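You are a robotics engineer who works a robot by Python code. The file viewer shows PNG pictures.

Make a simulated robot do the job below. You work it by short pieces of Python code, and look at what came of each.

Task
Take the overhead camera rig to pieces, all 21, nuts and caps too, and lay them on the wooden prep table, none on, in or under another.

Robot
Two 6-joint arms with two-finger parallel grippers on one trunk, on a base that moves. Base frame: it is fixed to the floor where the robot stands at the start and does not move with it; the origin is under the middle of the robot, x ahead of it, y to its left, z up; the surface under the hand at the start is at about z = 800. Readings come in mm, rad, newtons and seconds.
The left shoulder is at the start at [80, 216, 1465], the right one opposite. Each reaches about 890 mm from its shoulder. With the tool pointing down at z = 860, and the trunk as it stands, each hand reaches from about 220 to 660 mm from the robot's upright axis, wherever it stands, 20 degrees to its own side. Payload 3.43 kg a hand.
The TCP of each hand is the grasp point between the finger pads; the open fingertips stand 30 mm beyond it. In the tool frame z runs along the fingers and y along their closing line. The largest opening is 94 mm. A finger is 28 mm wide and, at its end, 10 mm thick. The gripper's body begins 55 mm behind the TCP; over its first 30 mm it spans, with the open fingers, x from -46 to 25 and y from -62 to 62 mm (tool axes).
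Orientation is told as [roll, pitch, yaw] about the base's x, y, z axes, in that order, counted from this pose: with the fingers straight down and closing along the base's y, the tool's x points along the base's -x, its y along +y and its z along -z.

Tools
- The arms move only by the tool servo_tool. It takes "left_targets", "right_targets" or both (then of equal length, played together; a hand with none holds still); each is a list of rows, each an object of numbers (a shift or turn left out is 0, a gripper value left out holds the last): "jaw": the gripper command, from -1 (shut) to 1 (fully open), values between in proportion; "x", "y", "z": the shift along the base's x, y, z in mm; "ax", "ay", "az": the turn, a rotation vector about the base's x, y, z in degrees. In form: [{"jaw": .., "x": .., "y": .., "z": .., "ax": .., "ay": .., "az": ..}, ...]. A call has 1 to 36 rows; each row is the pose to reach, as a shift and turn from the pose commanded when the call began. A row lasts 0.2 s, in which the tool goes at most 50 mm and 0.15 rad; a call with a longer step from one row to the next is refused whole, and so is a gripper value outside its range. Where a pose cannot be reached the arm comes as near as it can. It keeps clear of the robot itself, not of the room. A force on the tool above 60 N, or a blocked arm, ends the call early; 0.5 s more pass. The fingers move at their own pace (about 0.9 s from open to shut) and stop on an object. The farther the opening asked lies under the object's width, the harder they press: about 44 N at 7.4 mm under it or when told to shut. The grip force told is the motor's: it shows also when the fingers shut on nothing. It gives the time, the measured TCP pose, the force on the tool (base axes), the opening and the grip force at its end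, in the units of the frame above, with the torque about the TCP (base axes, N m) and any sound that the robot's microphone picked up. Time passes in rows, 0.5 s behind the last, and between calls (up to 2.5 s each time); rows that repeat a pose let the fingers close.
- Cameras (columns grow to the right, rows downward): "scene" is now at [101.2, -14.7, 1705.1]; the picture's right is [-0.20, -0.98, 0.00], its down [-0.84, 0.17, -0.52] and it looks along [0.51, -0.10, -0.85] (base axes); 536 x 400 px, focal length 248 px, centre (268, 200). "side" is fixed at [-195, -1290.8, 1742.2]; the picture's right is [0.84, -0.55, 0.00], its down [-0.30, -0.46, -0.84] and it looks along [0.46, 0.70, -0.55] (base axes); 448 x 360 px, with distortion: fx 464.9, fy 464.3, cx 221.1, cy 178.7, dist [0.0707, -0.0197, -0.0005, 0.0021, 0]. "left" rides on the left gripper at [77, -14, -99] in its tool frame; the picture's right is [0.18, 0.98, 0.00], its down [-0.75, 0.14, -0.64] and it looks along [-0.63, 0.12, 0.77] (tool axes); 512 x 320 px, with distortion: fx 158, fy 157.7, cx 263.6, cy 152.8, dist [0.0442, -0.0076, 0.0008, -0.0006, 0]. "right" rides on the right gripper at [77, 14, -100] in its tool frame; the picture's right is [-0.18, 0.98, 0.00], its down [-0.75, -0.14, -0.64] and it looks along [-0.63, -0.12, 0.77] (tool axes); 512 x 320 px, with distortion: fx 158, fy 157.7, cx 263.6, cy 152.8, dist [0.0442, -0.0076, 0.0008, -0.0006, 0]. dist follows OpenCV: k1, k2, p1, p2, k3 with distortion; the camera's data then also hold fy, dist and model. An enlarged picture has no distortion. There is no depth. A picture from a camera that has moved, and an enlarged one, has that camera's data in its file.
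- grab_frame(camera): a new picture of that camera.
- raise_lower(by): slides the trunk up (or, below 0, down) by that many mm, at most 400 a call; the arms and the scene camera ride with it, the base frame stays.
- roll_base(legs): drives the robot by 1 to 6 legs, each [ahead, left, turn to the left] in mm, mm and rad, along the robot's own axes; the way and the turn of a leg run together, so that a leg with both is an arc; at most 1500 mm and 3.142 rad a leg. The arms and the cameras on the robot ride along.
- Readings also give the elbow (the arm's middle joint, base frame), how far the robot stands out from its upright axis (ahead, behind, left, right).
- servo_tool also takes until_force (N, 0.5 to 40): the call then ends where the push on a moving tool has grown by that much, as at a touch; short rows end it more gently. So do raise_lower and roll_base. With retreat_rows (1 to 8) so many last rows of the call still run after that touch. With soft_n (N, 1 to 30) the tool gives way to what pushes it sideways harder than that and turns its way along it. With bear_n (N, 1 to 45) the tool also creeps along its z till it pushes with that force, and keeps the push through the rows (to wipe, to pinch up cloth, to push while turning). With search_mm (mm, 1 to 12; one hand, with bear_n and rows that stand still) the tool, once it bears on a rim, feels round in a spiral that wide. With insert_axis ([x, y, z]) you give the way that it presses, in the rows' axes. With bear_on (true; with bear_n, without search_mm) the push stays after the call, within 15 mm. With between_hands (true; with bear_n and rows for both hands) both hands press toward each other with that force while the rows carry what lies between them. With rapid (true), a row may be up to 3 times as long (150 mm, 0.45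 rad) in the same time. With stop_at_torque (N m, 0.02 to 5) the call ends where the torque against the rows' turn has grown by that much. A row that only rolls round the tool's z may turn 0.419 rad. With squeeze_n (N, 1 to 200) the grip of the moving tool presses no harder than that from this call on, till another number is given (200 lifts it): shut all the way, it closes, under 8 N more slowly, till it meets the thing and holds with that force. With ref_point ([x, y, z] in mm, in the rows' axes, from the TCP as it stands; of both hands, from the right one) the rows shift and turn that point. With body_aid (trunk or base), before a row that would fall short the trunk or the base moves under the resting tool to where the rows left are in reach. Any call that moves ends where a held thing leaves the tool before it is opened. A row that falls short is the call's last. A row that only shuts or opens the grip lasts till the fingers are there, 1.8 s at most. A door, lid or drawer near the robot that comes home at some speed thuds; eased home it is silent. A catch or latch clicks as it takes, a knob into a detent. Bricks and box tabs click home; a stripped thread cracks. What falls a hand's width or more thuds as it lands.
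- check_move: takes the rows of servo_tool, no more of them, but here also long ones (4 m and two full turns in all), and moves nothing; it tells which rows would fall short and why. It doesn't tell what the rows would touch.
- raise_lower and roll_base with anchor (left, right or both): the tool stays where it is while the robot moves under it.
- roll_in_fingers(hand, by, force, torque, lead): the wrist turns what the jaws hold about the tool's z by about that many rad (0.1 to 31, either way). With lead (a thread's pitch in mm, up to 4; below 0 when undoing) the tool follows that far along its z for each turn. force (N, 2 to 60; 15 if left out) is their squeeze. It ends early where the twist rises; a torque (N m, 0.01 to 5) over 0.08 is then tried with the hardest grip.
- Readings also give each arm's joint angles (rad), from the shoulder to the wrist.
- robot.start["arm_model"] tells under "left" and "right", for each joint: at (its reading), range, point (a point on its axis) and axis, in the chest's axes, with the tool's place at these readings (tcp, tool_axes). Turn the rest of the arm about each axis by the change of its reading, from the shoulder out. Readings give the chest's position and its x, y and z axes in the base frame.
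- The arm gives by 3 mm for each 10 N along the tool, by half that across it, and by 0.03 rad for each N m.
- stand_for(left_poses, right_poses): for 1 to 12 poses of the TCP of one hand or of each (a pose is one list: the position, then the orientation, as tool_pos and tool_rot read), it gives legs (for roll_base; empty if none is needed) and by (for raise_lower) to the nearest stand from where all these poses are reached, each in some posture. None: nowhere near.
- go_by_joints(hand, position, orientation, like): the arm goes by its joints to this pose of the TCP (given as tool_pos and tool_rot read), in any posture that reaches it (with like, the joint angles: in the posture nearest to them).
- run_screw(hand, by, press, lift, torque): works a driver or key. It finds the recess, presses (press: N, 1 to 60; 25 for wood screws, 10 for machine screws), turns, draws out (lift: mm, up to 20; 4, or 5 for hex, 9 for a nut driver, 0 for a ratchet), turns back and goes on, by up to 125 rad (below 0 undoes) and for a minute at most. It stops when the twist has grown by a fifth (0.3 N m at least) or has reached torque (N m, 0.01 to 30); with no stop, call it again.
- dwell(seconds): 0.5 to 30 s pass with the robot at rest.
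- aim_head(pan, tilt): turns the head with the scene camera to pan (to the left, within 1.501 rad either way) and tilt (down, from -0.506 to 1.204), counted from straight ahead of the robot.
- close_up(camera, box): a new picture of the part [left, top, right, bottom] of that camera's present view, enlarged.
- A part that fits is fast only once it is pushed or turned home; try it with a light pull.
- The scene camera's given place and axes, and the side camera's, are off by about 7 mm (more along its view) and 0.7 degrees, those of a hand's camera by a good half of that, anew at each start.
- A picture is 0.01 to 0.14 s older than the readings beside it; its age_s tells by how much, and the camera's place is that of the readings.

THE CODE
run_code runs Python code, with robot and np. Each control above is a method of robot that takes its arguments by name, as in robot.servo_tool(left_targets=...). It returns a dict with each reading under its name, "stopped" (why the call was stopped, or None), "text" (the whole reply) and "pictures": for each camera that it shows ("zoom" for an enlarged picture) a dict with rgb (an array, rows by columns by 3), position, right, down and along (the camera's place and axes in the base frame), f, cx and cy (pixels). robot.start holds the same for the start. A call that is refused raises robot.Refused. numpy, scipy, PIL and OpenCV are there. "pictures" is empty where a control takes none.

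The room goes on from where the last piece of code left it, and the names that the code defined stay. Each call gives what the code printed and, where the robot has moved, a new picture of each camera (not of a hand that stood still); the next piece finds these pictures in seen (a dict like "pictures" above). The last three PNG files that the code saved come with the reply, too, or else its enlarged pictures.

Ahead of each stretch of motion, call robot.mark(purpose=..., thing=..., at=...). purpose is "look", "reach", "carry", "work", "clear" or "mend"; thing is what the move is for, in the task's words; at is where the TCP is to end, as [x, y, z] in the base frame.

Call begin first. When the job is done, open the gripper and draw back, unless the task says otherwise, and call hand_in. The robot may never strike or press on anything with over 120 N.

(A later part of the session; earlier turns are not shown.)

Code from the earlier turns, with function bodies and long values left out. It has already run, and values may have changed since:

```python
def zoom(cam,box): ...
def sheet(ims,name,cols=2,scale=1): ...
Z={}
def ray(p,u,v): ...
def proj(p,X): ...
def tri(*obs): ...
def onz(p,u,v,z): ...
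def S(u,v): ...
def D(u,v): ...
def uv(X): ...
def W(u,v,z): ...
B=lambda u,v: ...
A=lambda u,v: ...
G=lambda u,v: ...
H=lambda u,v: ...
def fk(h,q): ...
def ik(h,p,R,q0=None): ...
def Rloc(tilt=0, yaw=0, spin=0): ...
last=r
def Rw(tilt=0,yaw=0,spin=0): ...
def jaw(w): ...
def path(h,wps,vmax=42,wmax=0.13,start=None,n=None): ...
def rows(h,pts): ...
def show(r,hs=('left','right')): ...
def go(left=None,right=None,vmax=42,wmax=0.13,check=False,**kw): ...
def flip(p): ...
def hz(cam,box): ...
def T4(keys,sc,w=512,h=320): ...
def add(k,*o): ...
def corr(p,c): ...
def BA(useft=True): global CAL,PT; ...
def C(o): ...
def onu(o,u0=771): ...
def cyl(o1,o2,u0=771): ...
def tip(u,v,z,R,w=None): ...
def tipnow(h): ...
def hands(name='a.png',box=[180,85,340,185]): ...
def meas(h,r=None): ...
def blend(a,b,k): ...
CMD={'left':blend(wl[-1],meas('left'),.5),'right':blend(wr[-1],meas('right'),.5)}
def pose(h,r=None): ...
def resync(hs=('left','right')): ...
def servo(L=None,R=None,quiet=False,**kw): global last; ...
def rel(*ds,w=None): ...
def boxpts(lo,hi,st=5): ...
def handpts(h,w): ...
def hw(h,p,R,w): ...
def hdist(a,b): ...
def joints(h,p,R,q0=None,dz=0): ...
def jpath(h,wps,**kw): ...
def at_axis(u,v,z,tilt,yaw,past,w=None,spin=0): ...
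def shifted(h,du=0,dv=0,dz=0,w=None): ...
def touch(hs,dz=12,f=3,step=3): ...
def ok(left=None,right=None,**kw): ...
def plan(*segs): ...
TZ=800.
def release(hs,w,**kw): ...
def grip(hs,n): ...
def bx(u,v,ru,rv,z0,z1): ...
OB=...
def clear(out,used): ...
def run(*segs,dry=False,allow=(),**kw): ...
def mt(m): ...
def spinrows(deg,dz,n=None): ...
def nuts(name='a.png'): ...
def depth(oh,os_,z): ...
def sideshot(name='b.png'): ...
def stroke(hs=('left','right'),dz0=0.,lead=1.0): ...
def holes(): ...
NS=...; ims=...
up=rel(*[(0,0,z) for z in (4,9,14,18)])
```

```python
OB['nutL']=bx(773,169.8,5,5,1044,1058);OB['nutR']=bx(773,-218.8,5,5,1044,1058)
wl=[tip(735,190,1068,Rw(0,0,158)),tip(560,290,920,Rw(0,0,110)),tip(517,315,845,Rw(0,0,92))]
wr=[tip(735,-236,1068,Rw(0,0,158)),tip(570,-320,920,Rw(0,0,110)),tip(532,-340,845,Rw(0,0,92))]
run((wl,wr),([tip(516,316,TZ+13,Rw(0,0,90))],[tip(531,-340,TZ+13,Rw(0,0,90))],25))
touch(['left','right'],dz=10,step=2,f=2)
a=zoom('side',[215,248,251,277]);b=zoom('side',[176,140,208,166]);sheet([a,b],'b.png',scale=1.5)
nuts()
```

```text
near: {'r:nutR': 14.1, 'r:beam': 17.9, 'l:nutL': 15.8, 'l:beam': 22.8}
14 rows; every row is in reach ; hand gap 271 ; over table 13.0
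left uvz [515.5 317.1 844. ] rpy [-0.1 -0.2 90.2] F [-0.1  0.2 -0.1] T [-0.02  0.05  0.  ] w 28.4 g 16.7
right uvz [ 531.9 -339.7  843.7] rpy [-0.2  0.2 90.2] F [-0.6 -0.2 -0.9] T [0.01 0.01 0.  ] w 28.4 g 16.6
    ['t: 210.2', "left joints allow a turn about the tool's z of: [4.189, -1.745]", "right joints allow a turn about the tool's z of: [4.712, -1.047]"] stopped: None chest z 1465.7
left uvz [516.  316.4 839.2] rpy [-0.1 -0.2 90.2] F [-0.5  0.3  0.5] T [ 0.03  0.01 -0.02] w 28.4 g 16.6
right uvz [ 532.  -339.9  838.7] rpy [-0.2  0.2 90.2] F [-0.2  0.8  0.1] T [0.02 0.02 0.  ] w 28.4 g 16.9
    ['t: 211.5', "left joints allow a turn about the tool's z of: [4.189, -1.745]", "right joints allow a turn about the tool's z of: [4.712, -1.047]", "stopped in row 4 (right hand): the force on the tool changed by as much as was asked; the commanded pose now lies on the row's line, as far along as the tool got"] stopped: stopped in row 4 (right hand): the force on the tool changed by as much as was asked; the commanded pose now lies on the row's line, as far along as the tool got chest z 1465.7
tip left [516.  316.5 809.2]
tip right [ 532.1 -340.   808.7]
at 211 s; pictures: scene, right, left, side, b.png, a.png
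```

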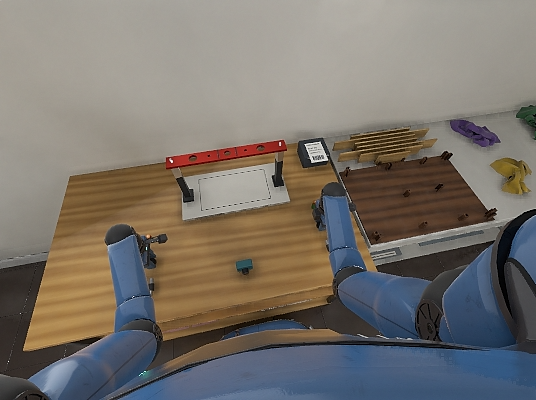

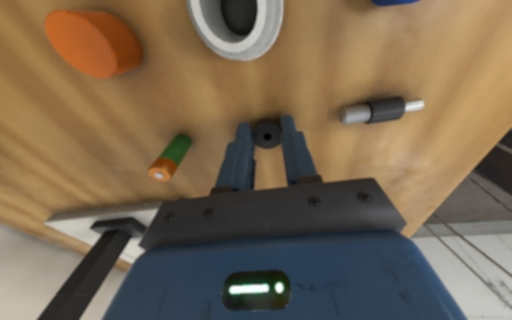

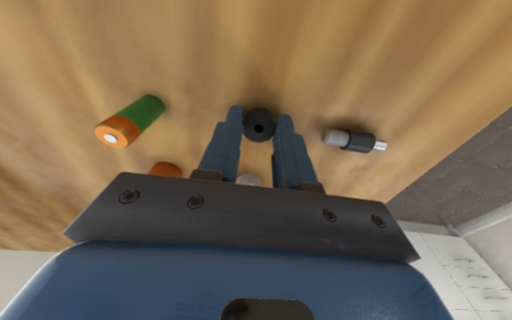

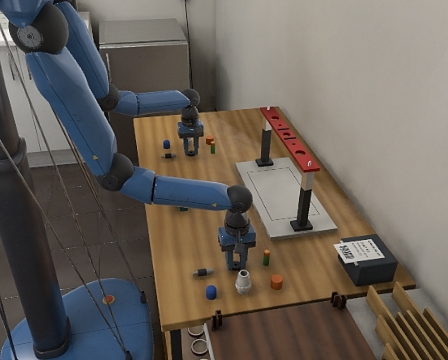

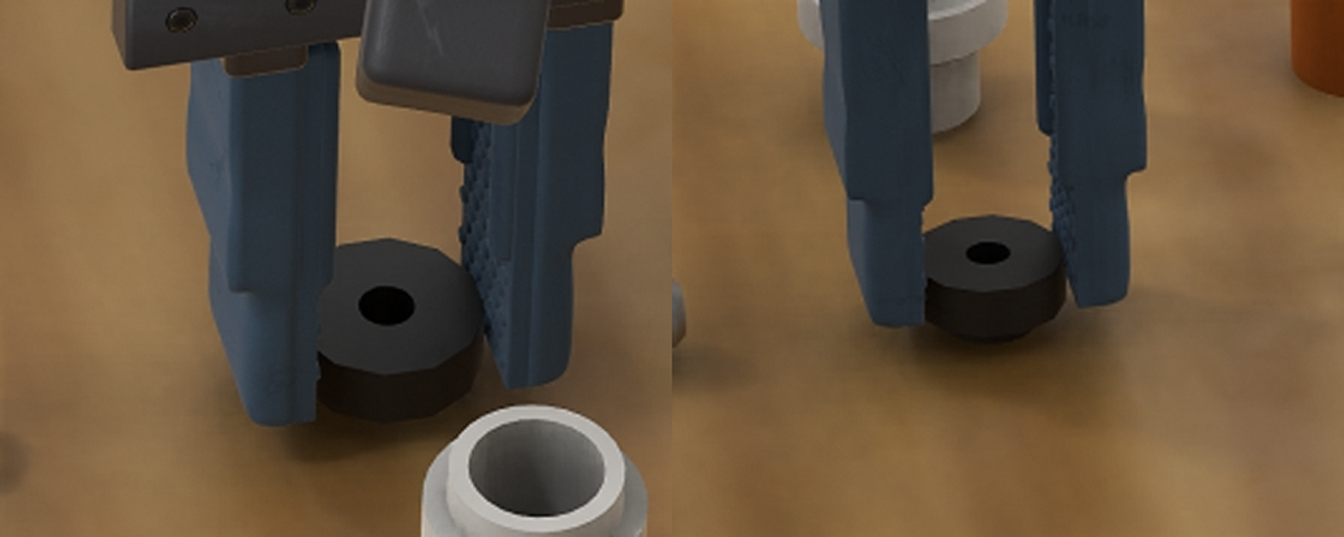

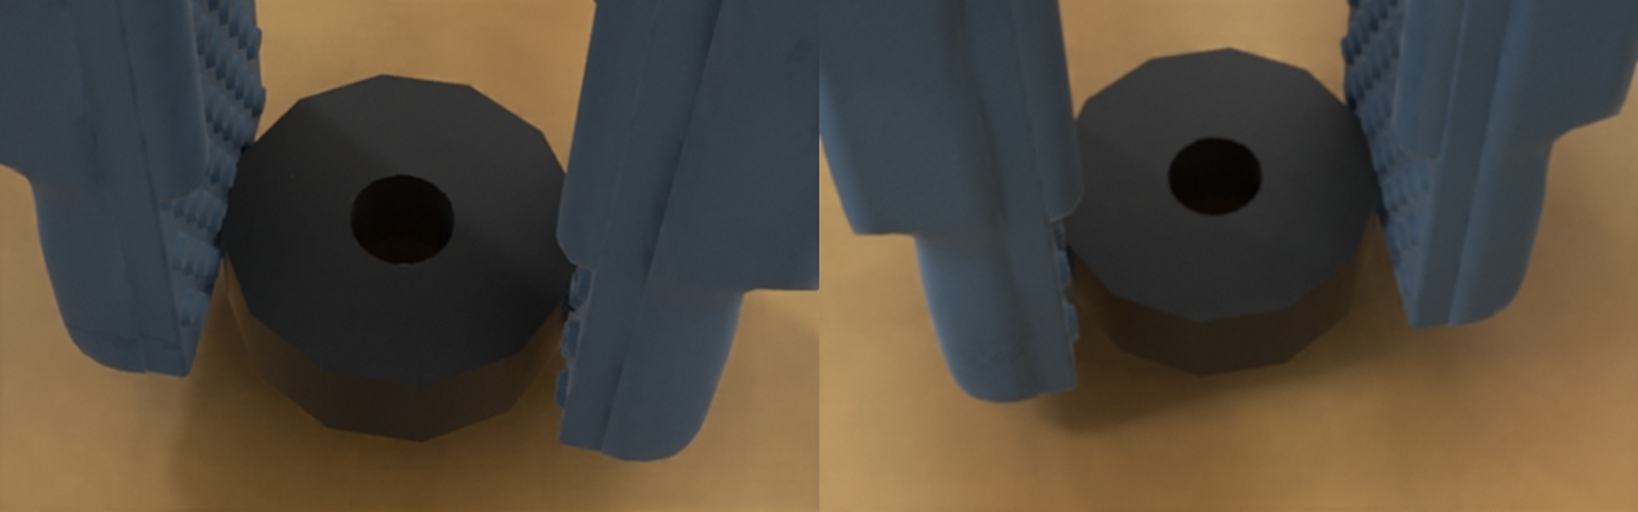

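```python
robot.mark(purpose='clear',thing='nuts',at=(CMD['left'][0]+[0,0,40]).tolist())
release(['left','right'],40)
OB['nutLT']=bx(516,316,15,15,800,815);OB['nutRT']=bx(532,-340,15,15,800,815)
R90=Rw(0,0,90)
gl=tip(774.7,135,1035.5,R90,66);gr=tip(775.3,-185,1035.5,R90,66)
robot.mark(purpose='reach',thing='beam',at=gl[0].tolist())
wl=[tip(519,311,850,R90,50),tip(600,245,970,R90,66),tip(700,175,1060,R90,66),tip(770,137,1068,R90,66)]
wr=[tip(535,-336,850,R90,50),tip(610,-280,970,R90,66),tip(700,-220,1060,R90,66),tip(770,-187,1068,R90,66)]
run((wl,wr),([gl],[gr],22))
hands(box=[160,60,360,185]);sideshot()
```

```text
near: {'r:nutRT': 10.6, 'r:beam': 4.2, 'r:nutR': 7.5, 'r:postR': 18.4, 'l:micL': 24.6, 'l:nutLT': 11.1, 'l:beam': 4.8, 'l:nutL': 7.6, 'l:postL': 19.3}
15 rows; every row is in reach ; hand gap 159 ; over table 31.1
left uvz [ 774.3  135.3 1065.1] rpy [ 0.1  0.3 89.8] F [ 0.1 -0.8 -0.2] T [-0.01  0.03  0.01] w 66.1 g 0.1
right uvz [ 775.6 -185.8 1065.7] rpy [ 0.1 -0.2 89.6] F [-0.2 -0.3 -0.6] T [ 0.02 -0.03 -0.01] w 66.2 g 0.0
    ['t: 216.4', "left joints allow a turn about the tool's z of: [4.538, -1.222]", "right joints allow a turn about the tool's z of: [4.363, -1.396]"] stopped: None chest z 1465.4
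at 216 s; pictures: scene, right, left, side, a.png, b.png
```

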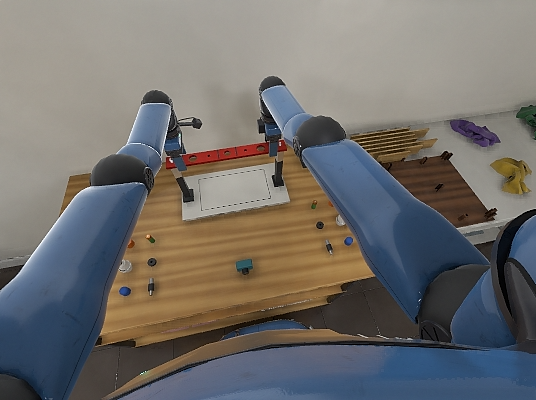

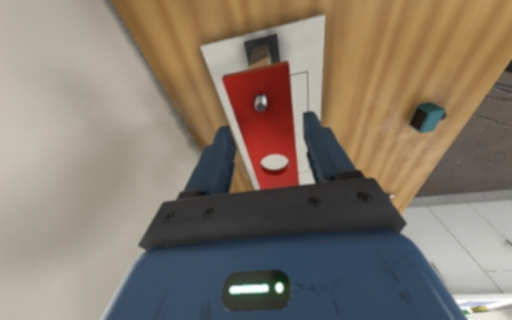

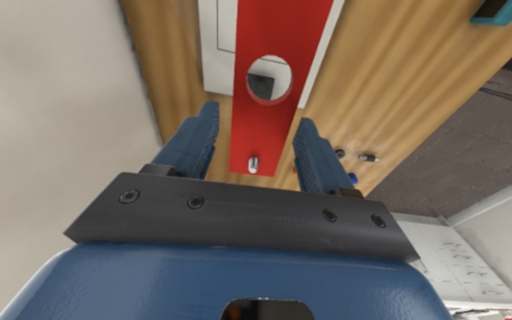

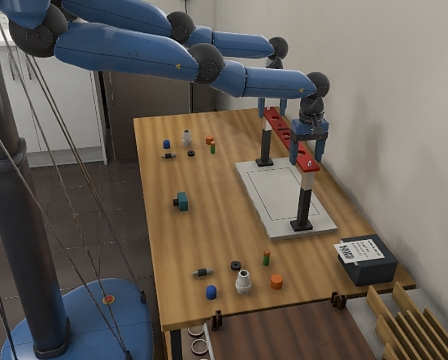

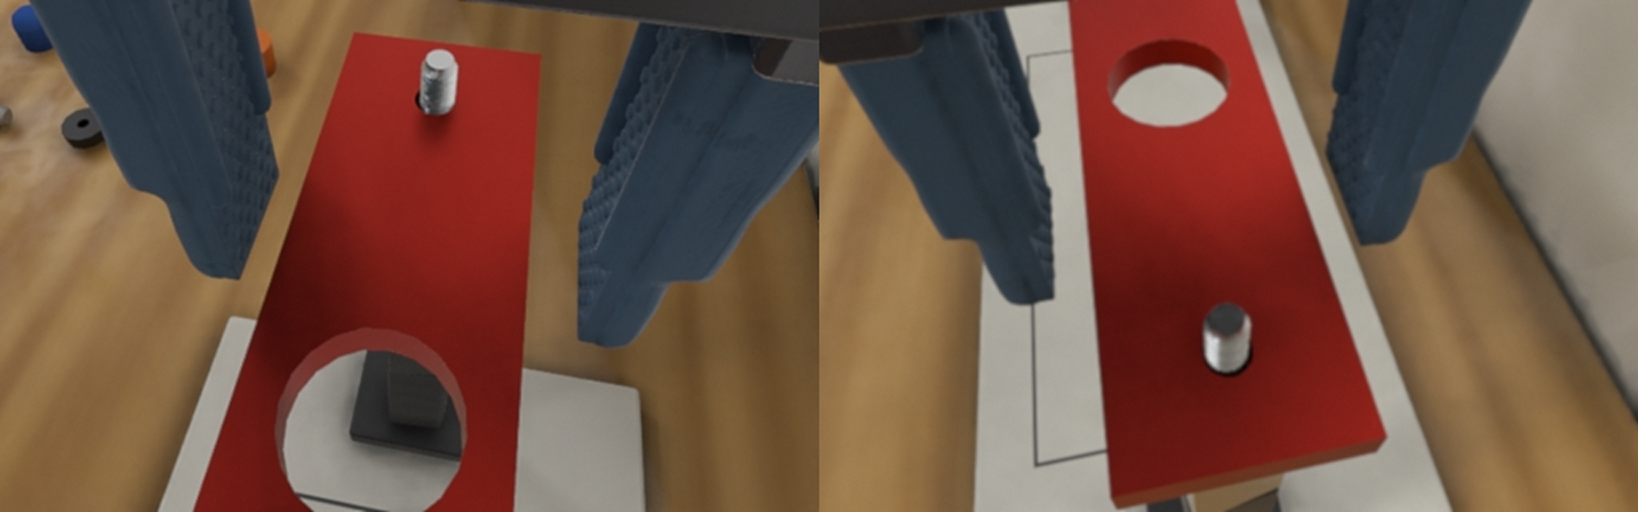

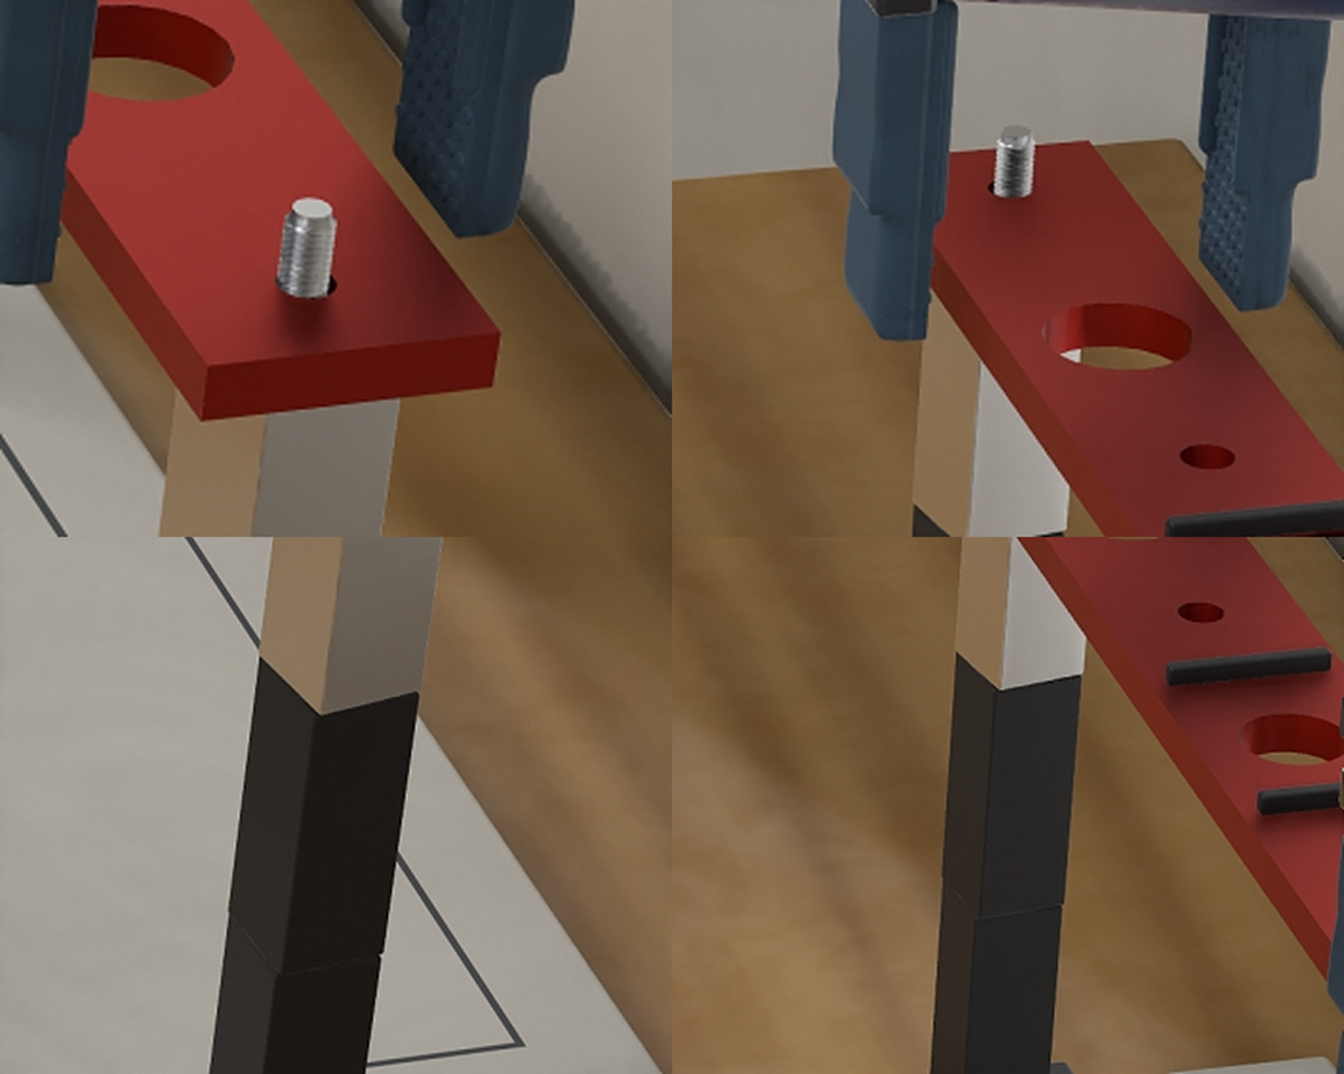

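```python
grip(['left','right'],30)
assert 45<last['left_gripper_width']<50 and 45<last['right_gripper_width']<50
robot.mark(purpose='carry',thing='beam',at=W(600,135,831).tolist())
up=rel(*[(0,0,z) for z in (3,8,13)])
servo(up,up,until_force=12)
sideshot()
```

```text
left uvz [ 774.7  135.4 1065.3] rpy [ 0.2  0.3 89.8] F [ 0.2 -0.2  0.2] T [-0.03 -0.01 -0.03] w 47.6 g 28.2
right uvz [ 775.1 -185.6 1065.7] rpy [ 0.2 -0.2 89.7] F [0.1 0.8 1.1] T [-0.02  0.09  0.  ] w 47.5 g 26.2
    ['t: 218.2', "left joints allow a turn about the tool's z of: [4.538, -1.222]", "right joints allow a turn about the tool's z of: [4.363, -1.396]"] stopped: None chest z 1465.3
left uvz [ 774.6  135.3 1074.9] rpy [ 0.2  0.3 89.8] F [ 0.4 -0.  -1.9] T [-0.03  0.04  0.02] w 47.6 g 29.0
right uvz [ 775.6 -184.2 1076.9] rpy [ 0.2 -0.2 89.7] F [-0.8 -0.3 -1.3] T [-0.    0.01  0.04] w 47.5 g 26.6
    ['t: 219.2', "left joints allow a turn about the tool's z of: [4.538, -1.222]", "right joints allow a turn about the tool's z of: [4.363, -1.396]"] stopped: None chest z 1465.8
at 219 s; pictures: scene, right, left, side, b.png
```

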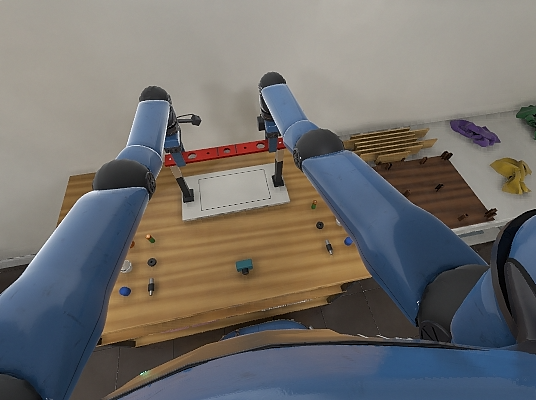

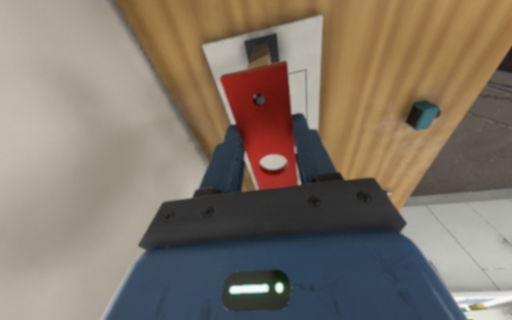

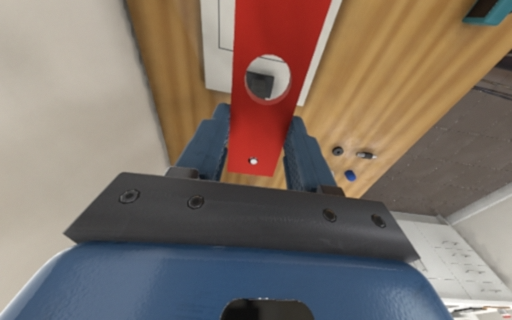

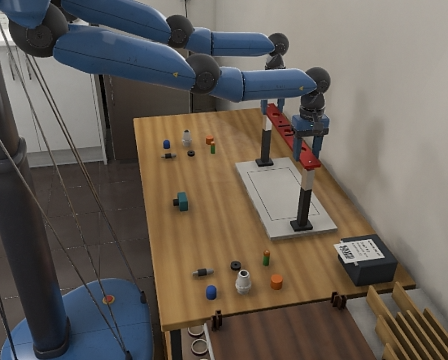

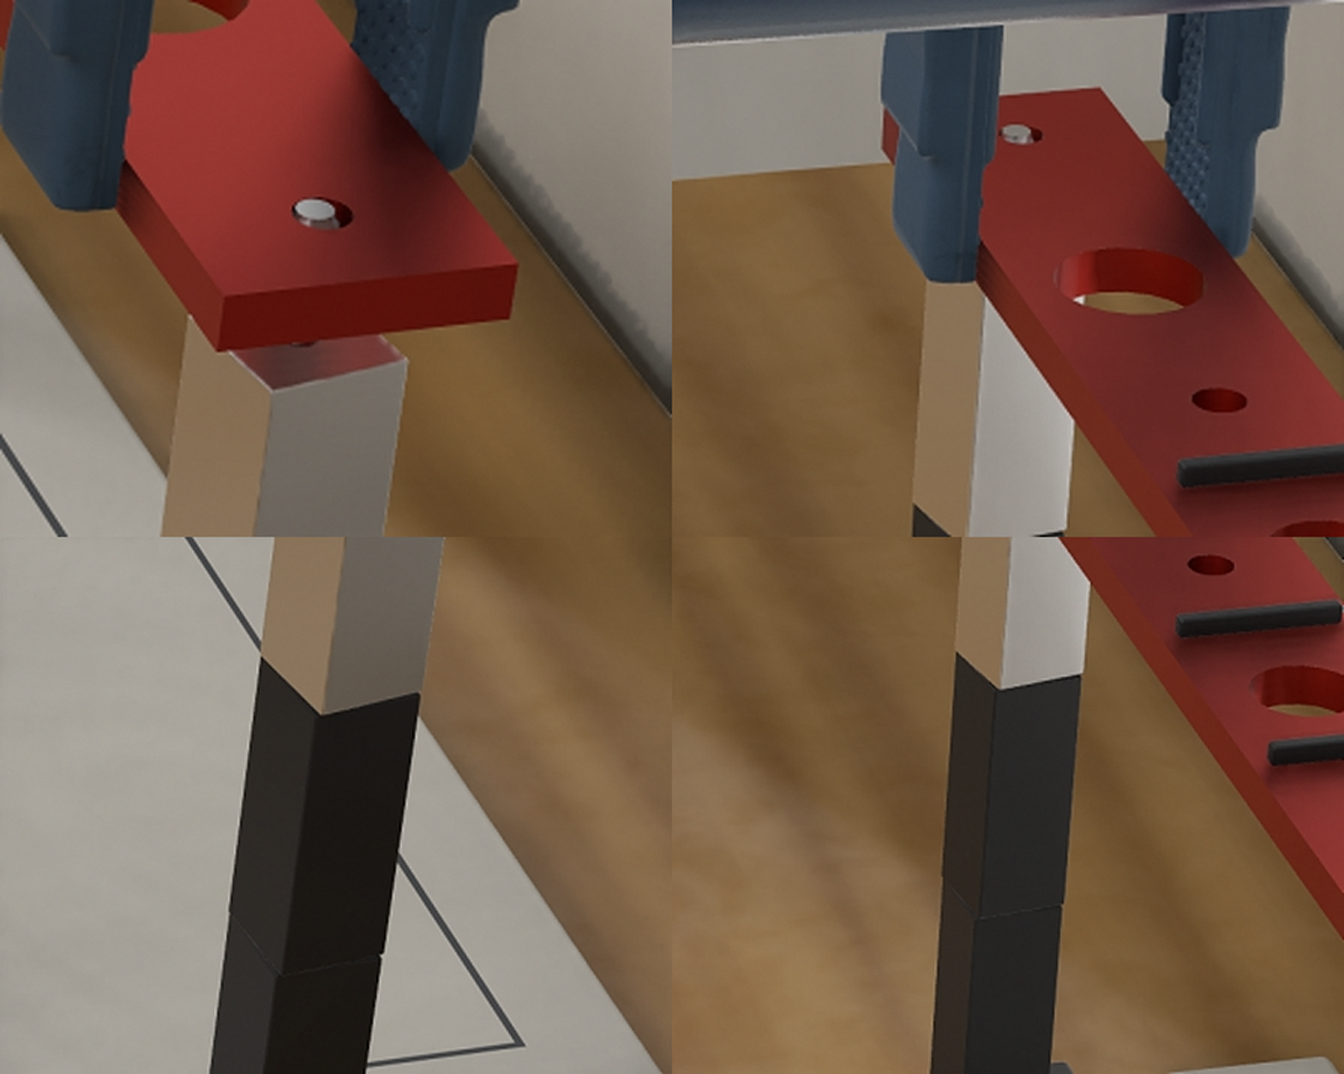

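```python
OB.pop('beam');OB.pop('rails')
u0,v0,z0=tipnow('left');print(tipnow('left'),tipnow('right'))
z0=1047.5
def both(*ds): return [shifted('left',*d) for d in ds],[shifted('right',*d) for d in ds]
run(both((0,0,24))+(12,),both((-55,0,20),(-160,0,910-z0),(600-u0,0,840-z0))+(38,),both((600-u0,0,TZ+1.5+6-z0))+(20,))
touch(['left','right'],dz=10,step=2,f=3)
hands(box=[160,60,360,185])
a=zoom('side',[236,205,296,253]);b=zoom('side',[205,150,255,190]);sheet([a,b],'b.png',scale=1.5)
```

```text
[ 774.6  135.1 1047.3] [ 775.3 -184.9 1048.1]
near: {'r:postR': 20.6, 'r:nutR': 18.7, 'r:board': 17.5, 'l:postL': 20.5, 'l:nutL': 19.1, 'l:board': 17.9}
16 rows; every row is in reach ; hand gap 160 ; over table 7.2
left uvz [599.5 136.2 837.3] rpy [ 0.2  0.3 89.8] F [ 0.6  0.3 -2. ] T [0.02 0.04 0.05] w 47.6 g 28.4
right uvz [ 599.9 -184.2  838.4] rpy [ 0.2 -0.3 89.6] F [-0.5  0.7 -0.8] T [ 0.05 -0.02  0.04] w 47.5 g 26.8
    ['t: 223.0', "left joints allow a turn about the tool's z of: [4.712, -1.222]", "right joints allow a turn about the tool's z of: [4.363, -1.396]"] stopped: None chest z 1465.8
left uvz [600.  135.8 830.8] rpy [ 0.3  0.4 89.9] F [ 0.9  0.8 -0.8] T [ 0.08 -0.11  0.01] w 47.6 g 28.3
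right uvz [ 601.6 -184.5  831.5] rpy [ 0.2 -0.3 89.9] F [ 0.3 -0.2 -0.8] T [ 0.13 -0.01 -0.03] w 47.5 g 26.4
    ['t: 224.8', "left joints allow a turn about the tool's z of: [4.712, -1.222]", "right joints allow a turn about the tool's z of: [4.363, -1.396]", "stopped in row 5 (left hand): the force on the tool changed by as much as was asked; the commanded pose now lies on the row's line, as far along as the tool got"] stopped: stopped in row 5 (left hand): the force on the tool changed by as much as was asked; the commanded pose now lies on the row's line, as far along as the tool got chest z 1465.7
tip left [599.9 135.6 800.8]
tip right [ 601.5 -184.4  801.5]
at 225 s; pictures: scene, right, left, side, a.png, b.png
```

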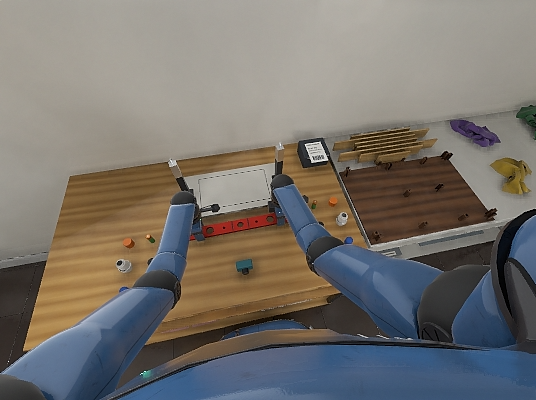

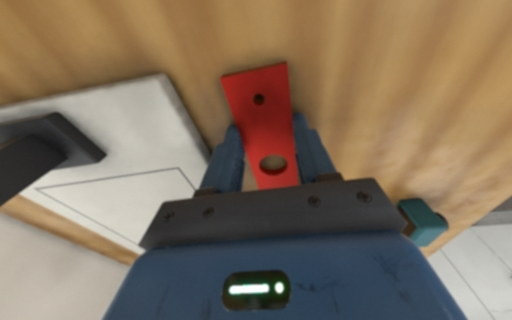

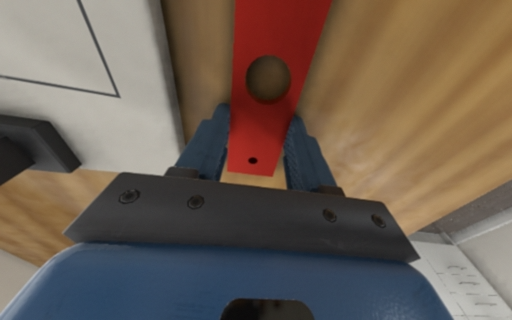

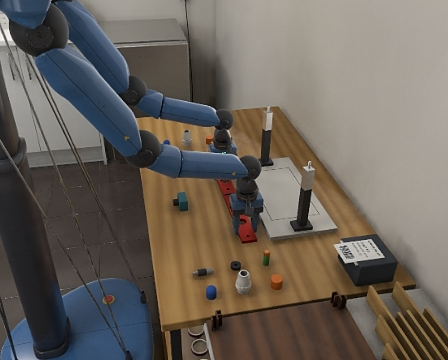

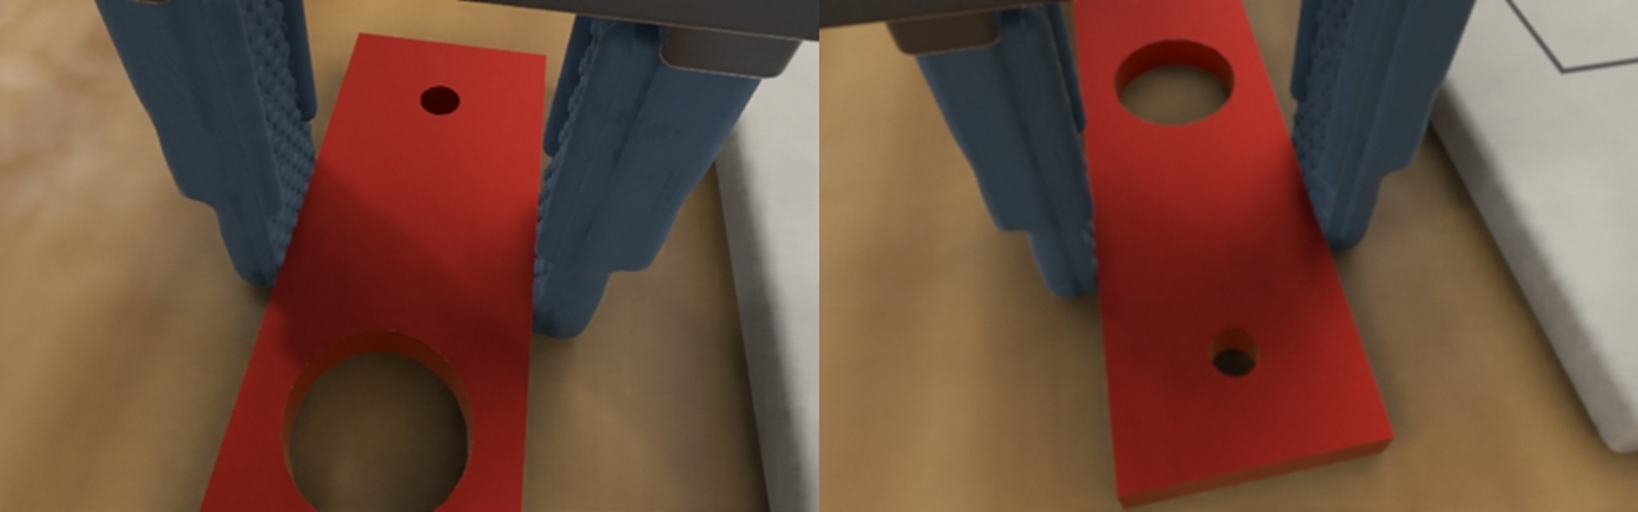

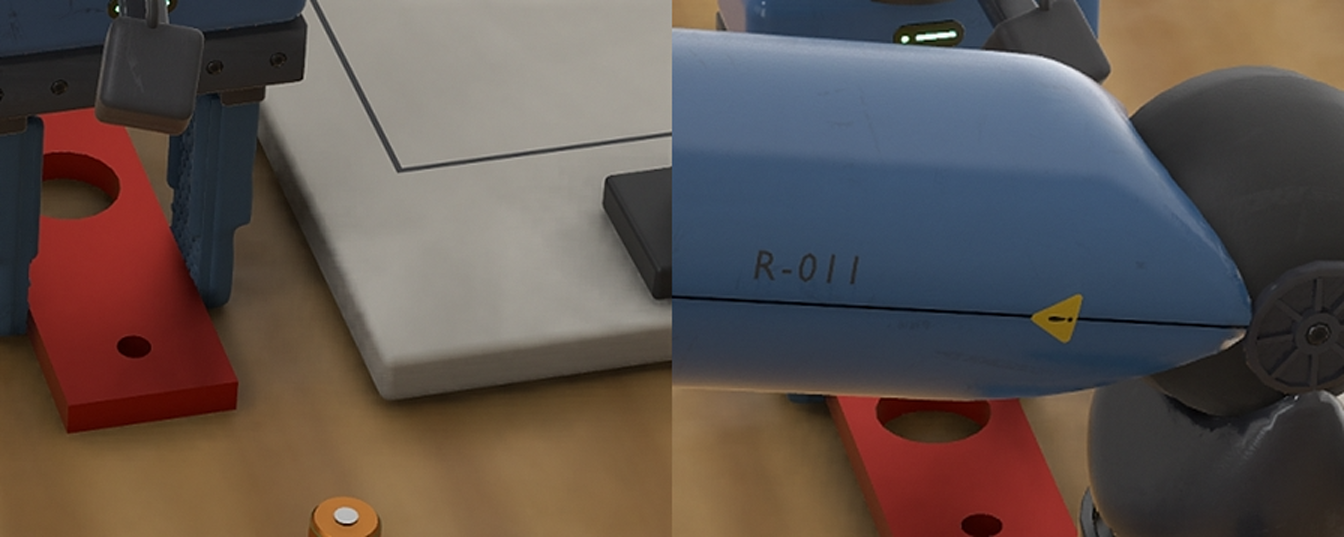

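```python
Z['pl']=zoom('scene',[160,153,188,174]);Z['pr']=zoom('scene',[266,136,294,157]);Z['pl']['cam']=Z['pr']['cam']='scene'
sheet([Z['pl'],Z['pr']],'a.png',scale=1.5)
a=hz('left',[0,100,128,180]);b=hz('right',[0,100,128,180]);sheet([a,b],'b.png',scale=1.6)
```

```text
at 225 s; pictures: a.png, b.png
```

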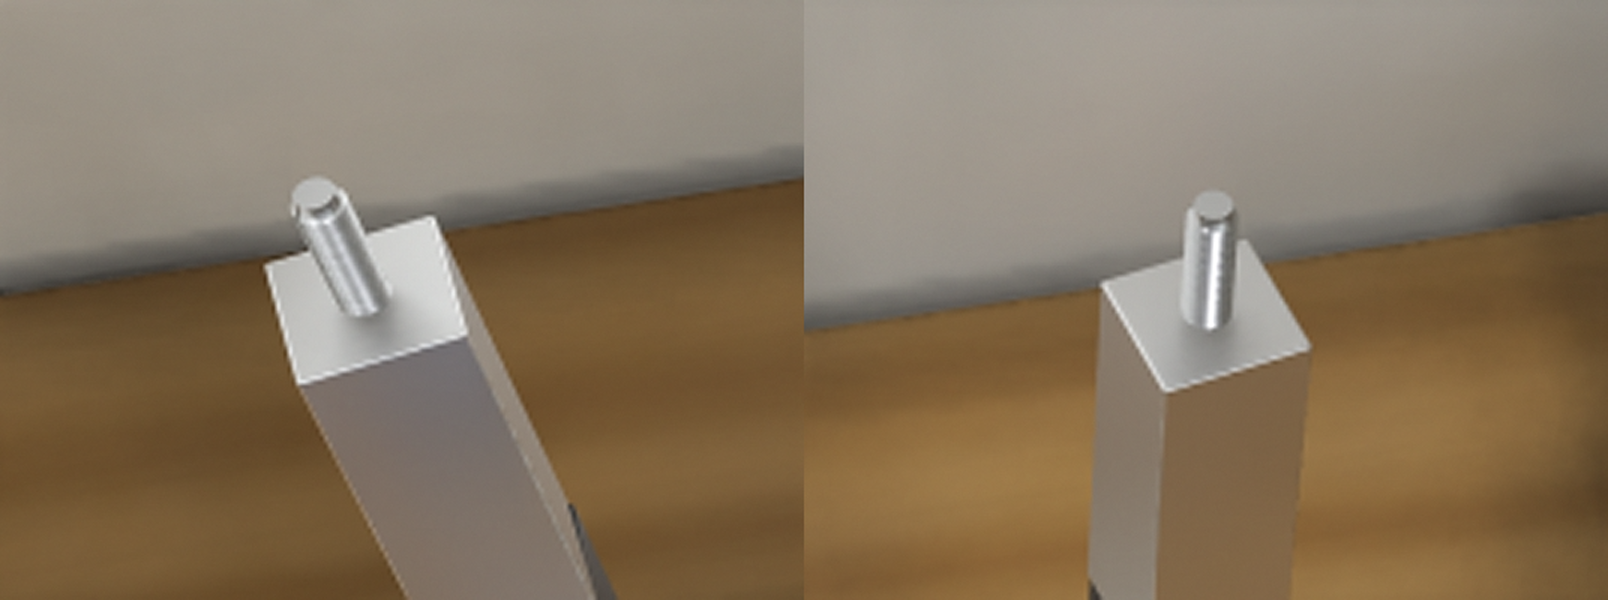

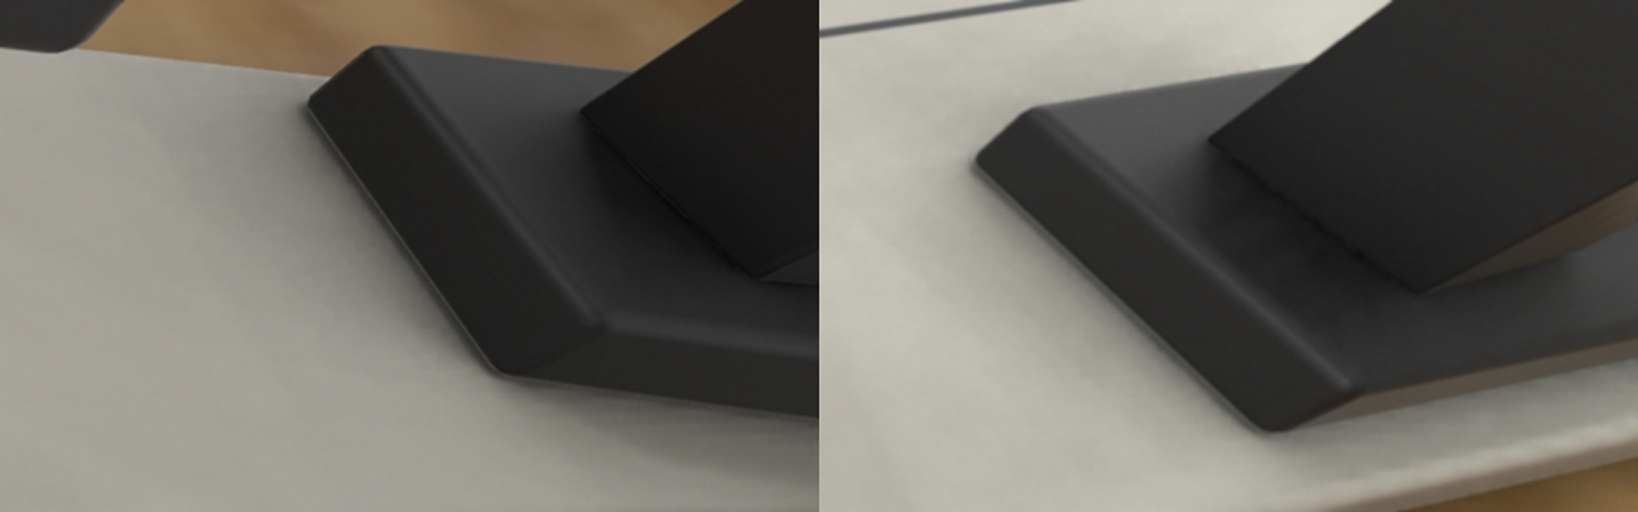

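```python
PP=T4(['pl','pr'],1.5,536,400)
def square(obs,z):
    Q=np.array([uv(onz(*C(o),z)) for o in obs]) # FL,FR,BR,BL
    d=(Q[3]-Q[0]+Q[2]-Q[1]);e=(Q[0]-Q[1]+Q[3]-Q[2])
    return Q.mean(0),(np.degrees(np.arctan2(d[1],d[0]))+np.degrees(np.arctan2(e[1],e[0]))-90)/2,np.linalg.norm(e)/2
print(square([PP(299,385),PP(469,335),PP(434,215),PP(265,265)],1034),square([PP(1166,393),PP(1311,347),PP(1245,240),PP(1101,285)],1034))
robot.mark(purpose='clear',thing='beam',at=(CMD['left'][0]+[0,0,40]).tolist())
release(['left','right'],60)
OB['beamT']=bx(600.5,-24.5,24,214,800,810)
gl=at_axis(773.5,170,1002,70,7,4.5,44);gr=at_axis(773.5,-218.7,1002,70,10,4.5,44)
robot.mark(purpose='reach',thing='top post sections',at=gl[0].tolist())
wl=[tip(600,137,840,Rw(3,0,86),60),tip(660,155,950,Rw(42,4,35),44),at_axis(773.5,170,1014,68,7,-42,44,2)]
wr=[tip(600,-187,840,Rw(3,0,86),60),tip(660,-215,950,Rw(42,6,35),44),at_axis(773.5,-218.7,1014,68,10,-42,44,2)]
run((wl,wr),([gl],[gr],25))
hands(box=[160,60,360,185])
a=zoom('side',[280,150,340,198]);b=zoom('side',[244,100,294,140]);sheet([a,b],'b.png',scale=1.5)
```

```text
(array([ 770.425,  168.775, 1034.   ]), np.float64(10.991084757473566), np.float64(24.69180025838537)) (array([ 770.025, -218.8  , 1034.   ]), np.float64(11.03366416322023), np.float64(24.465536985727482))
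near: {'r:board': 15.9, 'r:beamT': 6.6, 'r:postR': 7.5, 'l:board': 16.0, 'l:beamT': 5.9, 'l:postL': 8.4}
19 rows; every row is in reach ; hand gap 162 ; over table 24.1
left uvz [ 751.3  165.8 1010.6] rpy [ -0.6 -70.    7.3] F [0.8 0.5 0.8] T [ 0.01 -0.05 -0.01] w 44.0 g 0.1
right uvz [ 748.3 -224.2 1011.7] rpy [  0.7 -70.    9.3] F [-0.4  0.4  0.7] T [0.02 0.02 0.04] w 45.8 g 0.1
    ['t: 230.0', "left joints allow a turn about the tool's z of: [3.665, -2.269]", "right joints allow a turn about the tool's z of: [3.491, -2.443]"] stopped: None chest z 1465.8
at 230 s; pictures: scene, right, left, side, a.png, b.png
```

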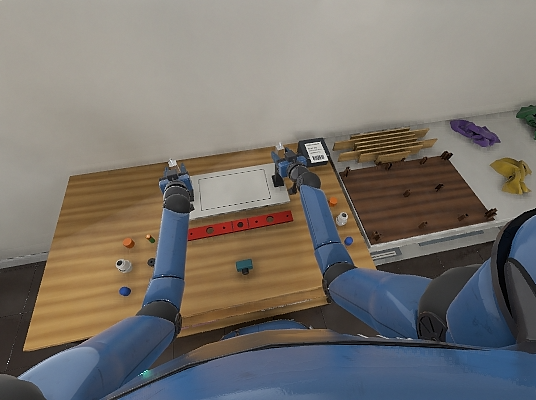

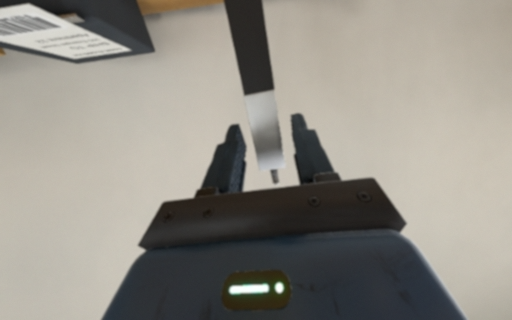

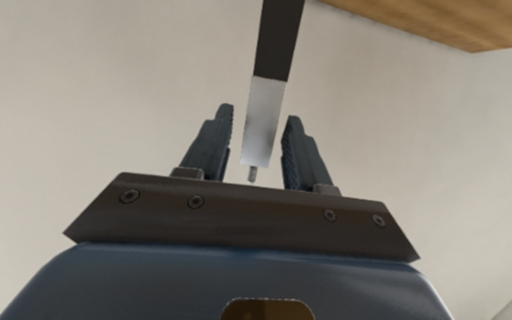

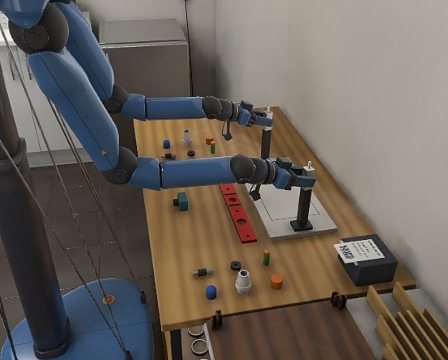

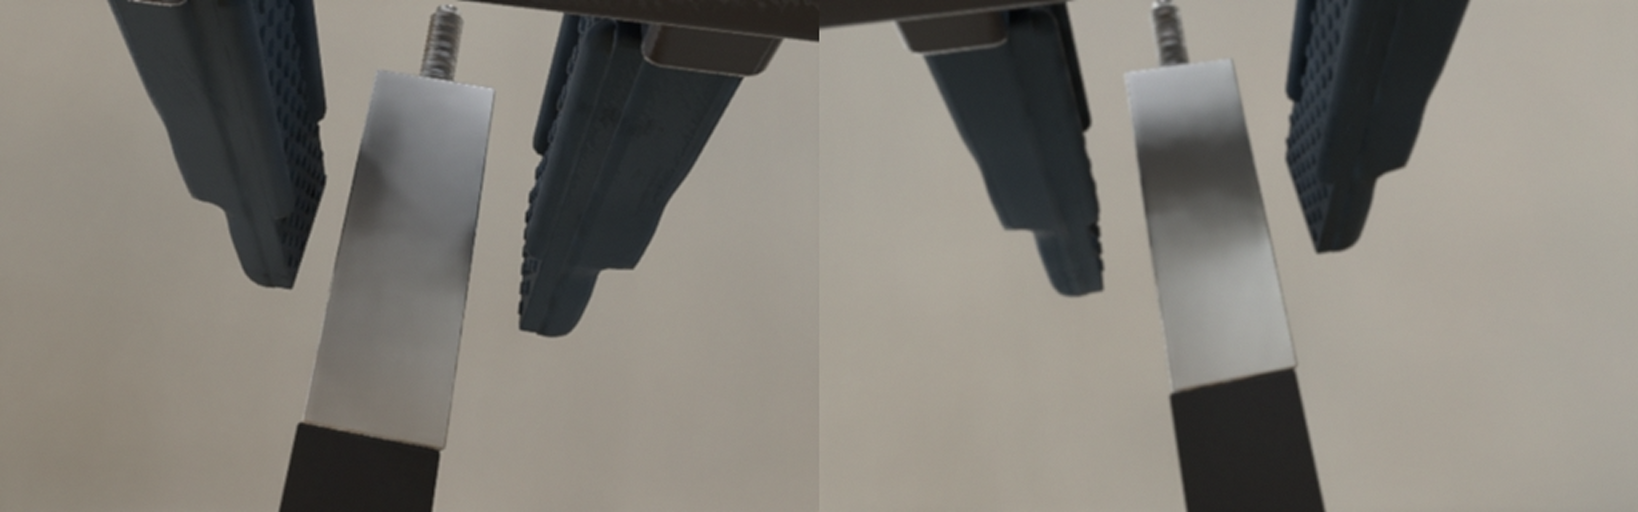

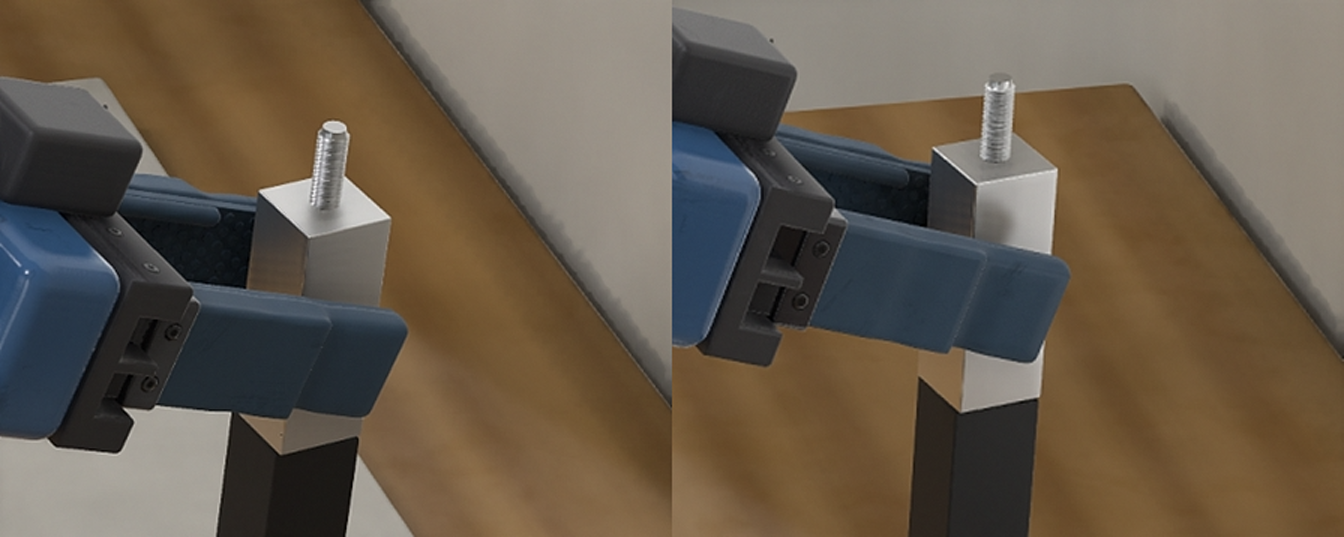

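```python
grip(['left','right'],30)
assert 21<last['left_gripper_width']<27 and 21<last['right_gripper_width']<27
robot.mark(purpose='work',thing='top post sections',at=(CMD['left'][0]+[0,0,32]).tolist())
up=rel(*[(0,0,z) for z in (4,9,14,20,26,32)])
servo(up,up,until_force=12)
hands(box=[140,20,380,170])
Z['q1']=zoom('side',[270,145,345,205]);Z['q2']=zoom('side',[238,95,298,143]);Z['q1']['cam']=Z['q2']['cam']='side';sheet([Z['q1'],Z['q2']],'b.png',scale=1.8)
```

```text
left uvz [ 750.7  167.2 1011.7] rpy [ -0.3 -70.1   7. ] F [-0.4 -0.8  1.5] T [0.06 0.01 0.05] w 24.3 g 28.4
right uvz [ 748.5 -224.2 1011.6] rpy [  0.7 -69.8   9.2] F [-0.2 -0.4  0.5] T [ 0.    0.02 -0.01] w 24.1 g 26.9
    ['t: 231.3', "left joints allow a turn about the tool's z of: [3.665, -2.269]", "right joints allow a turn about the tool's z of: [3.491, -2.443]"] stopped: None chest z 1465.8
left uvz [ 749.7  166.4 1044.1] rpy [ -0.5 -70.    7.2] F [ 0.5  0.1 -1.3] T [0.   0.02 0.  ] w 24.3 g 28.4
right uvz [ 750.  -223.  1044.4] rpy [  0.6 -69.9   9.3] F [ 0.8 -0.  -0.6] T [0.01 0.04 0.  ] w 24.1 g 27.1
    ['t: 233.0', "left joints allow a turn about the tool's z of: [3.491, -2.443]", "right joints allow a turn about the tool's z of: [3.491, -2.443]"] stopped: None chest z 1465.8
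at 233 s; pictures: scene, right, left, side, a.png, b.png
```

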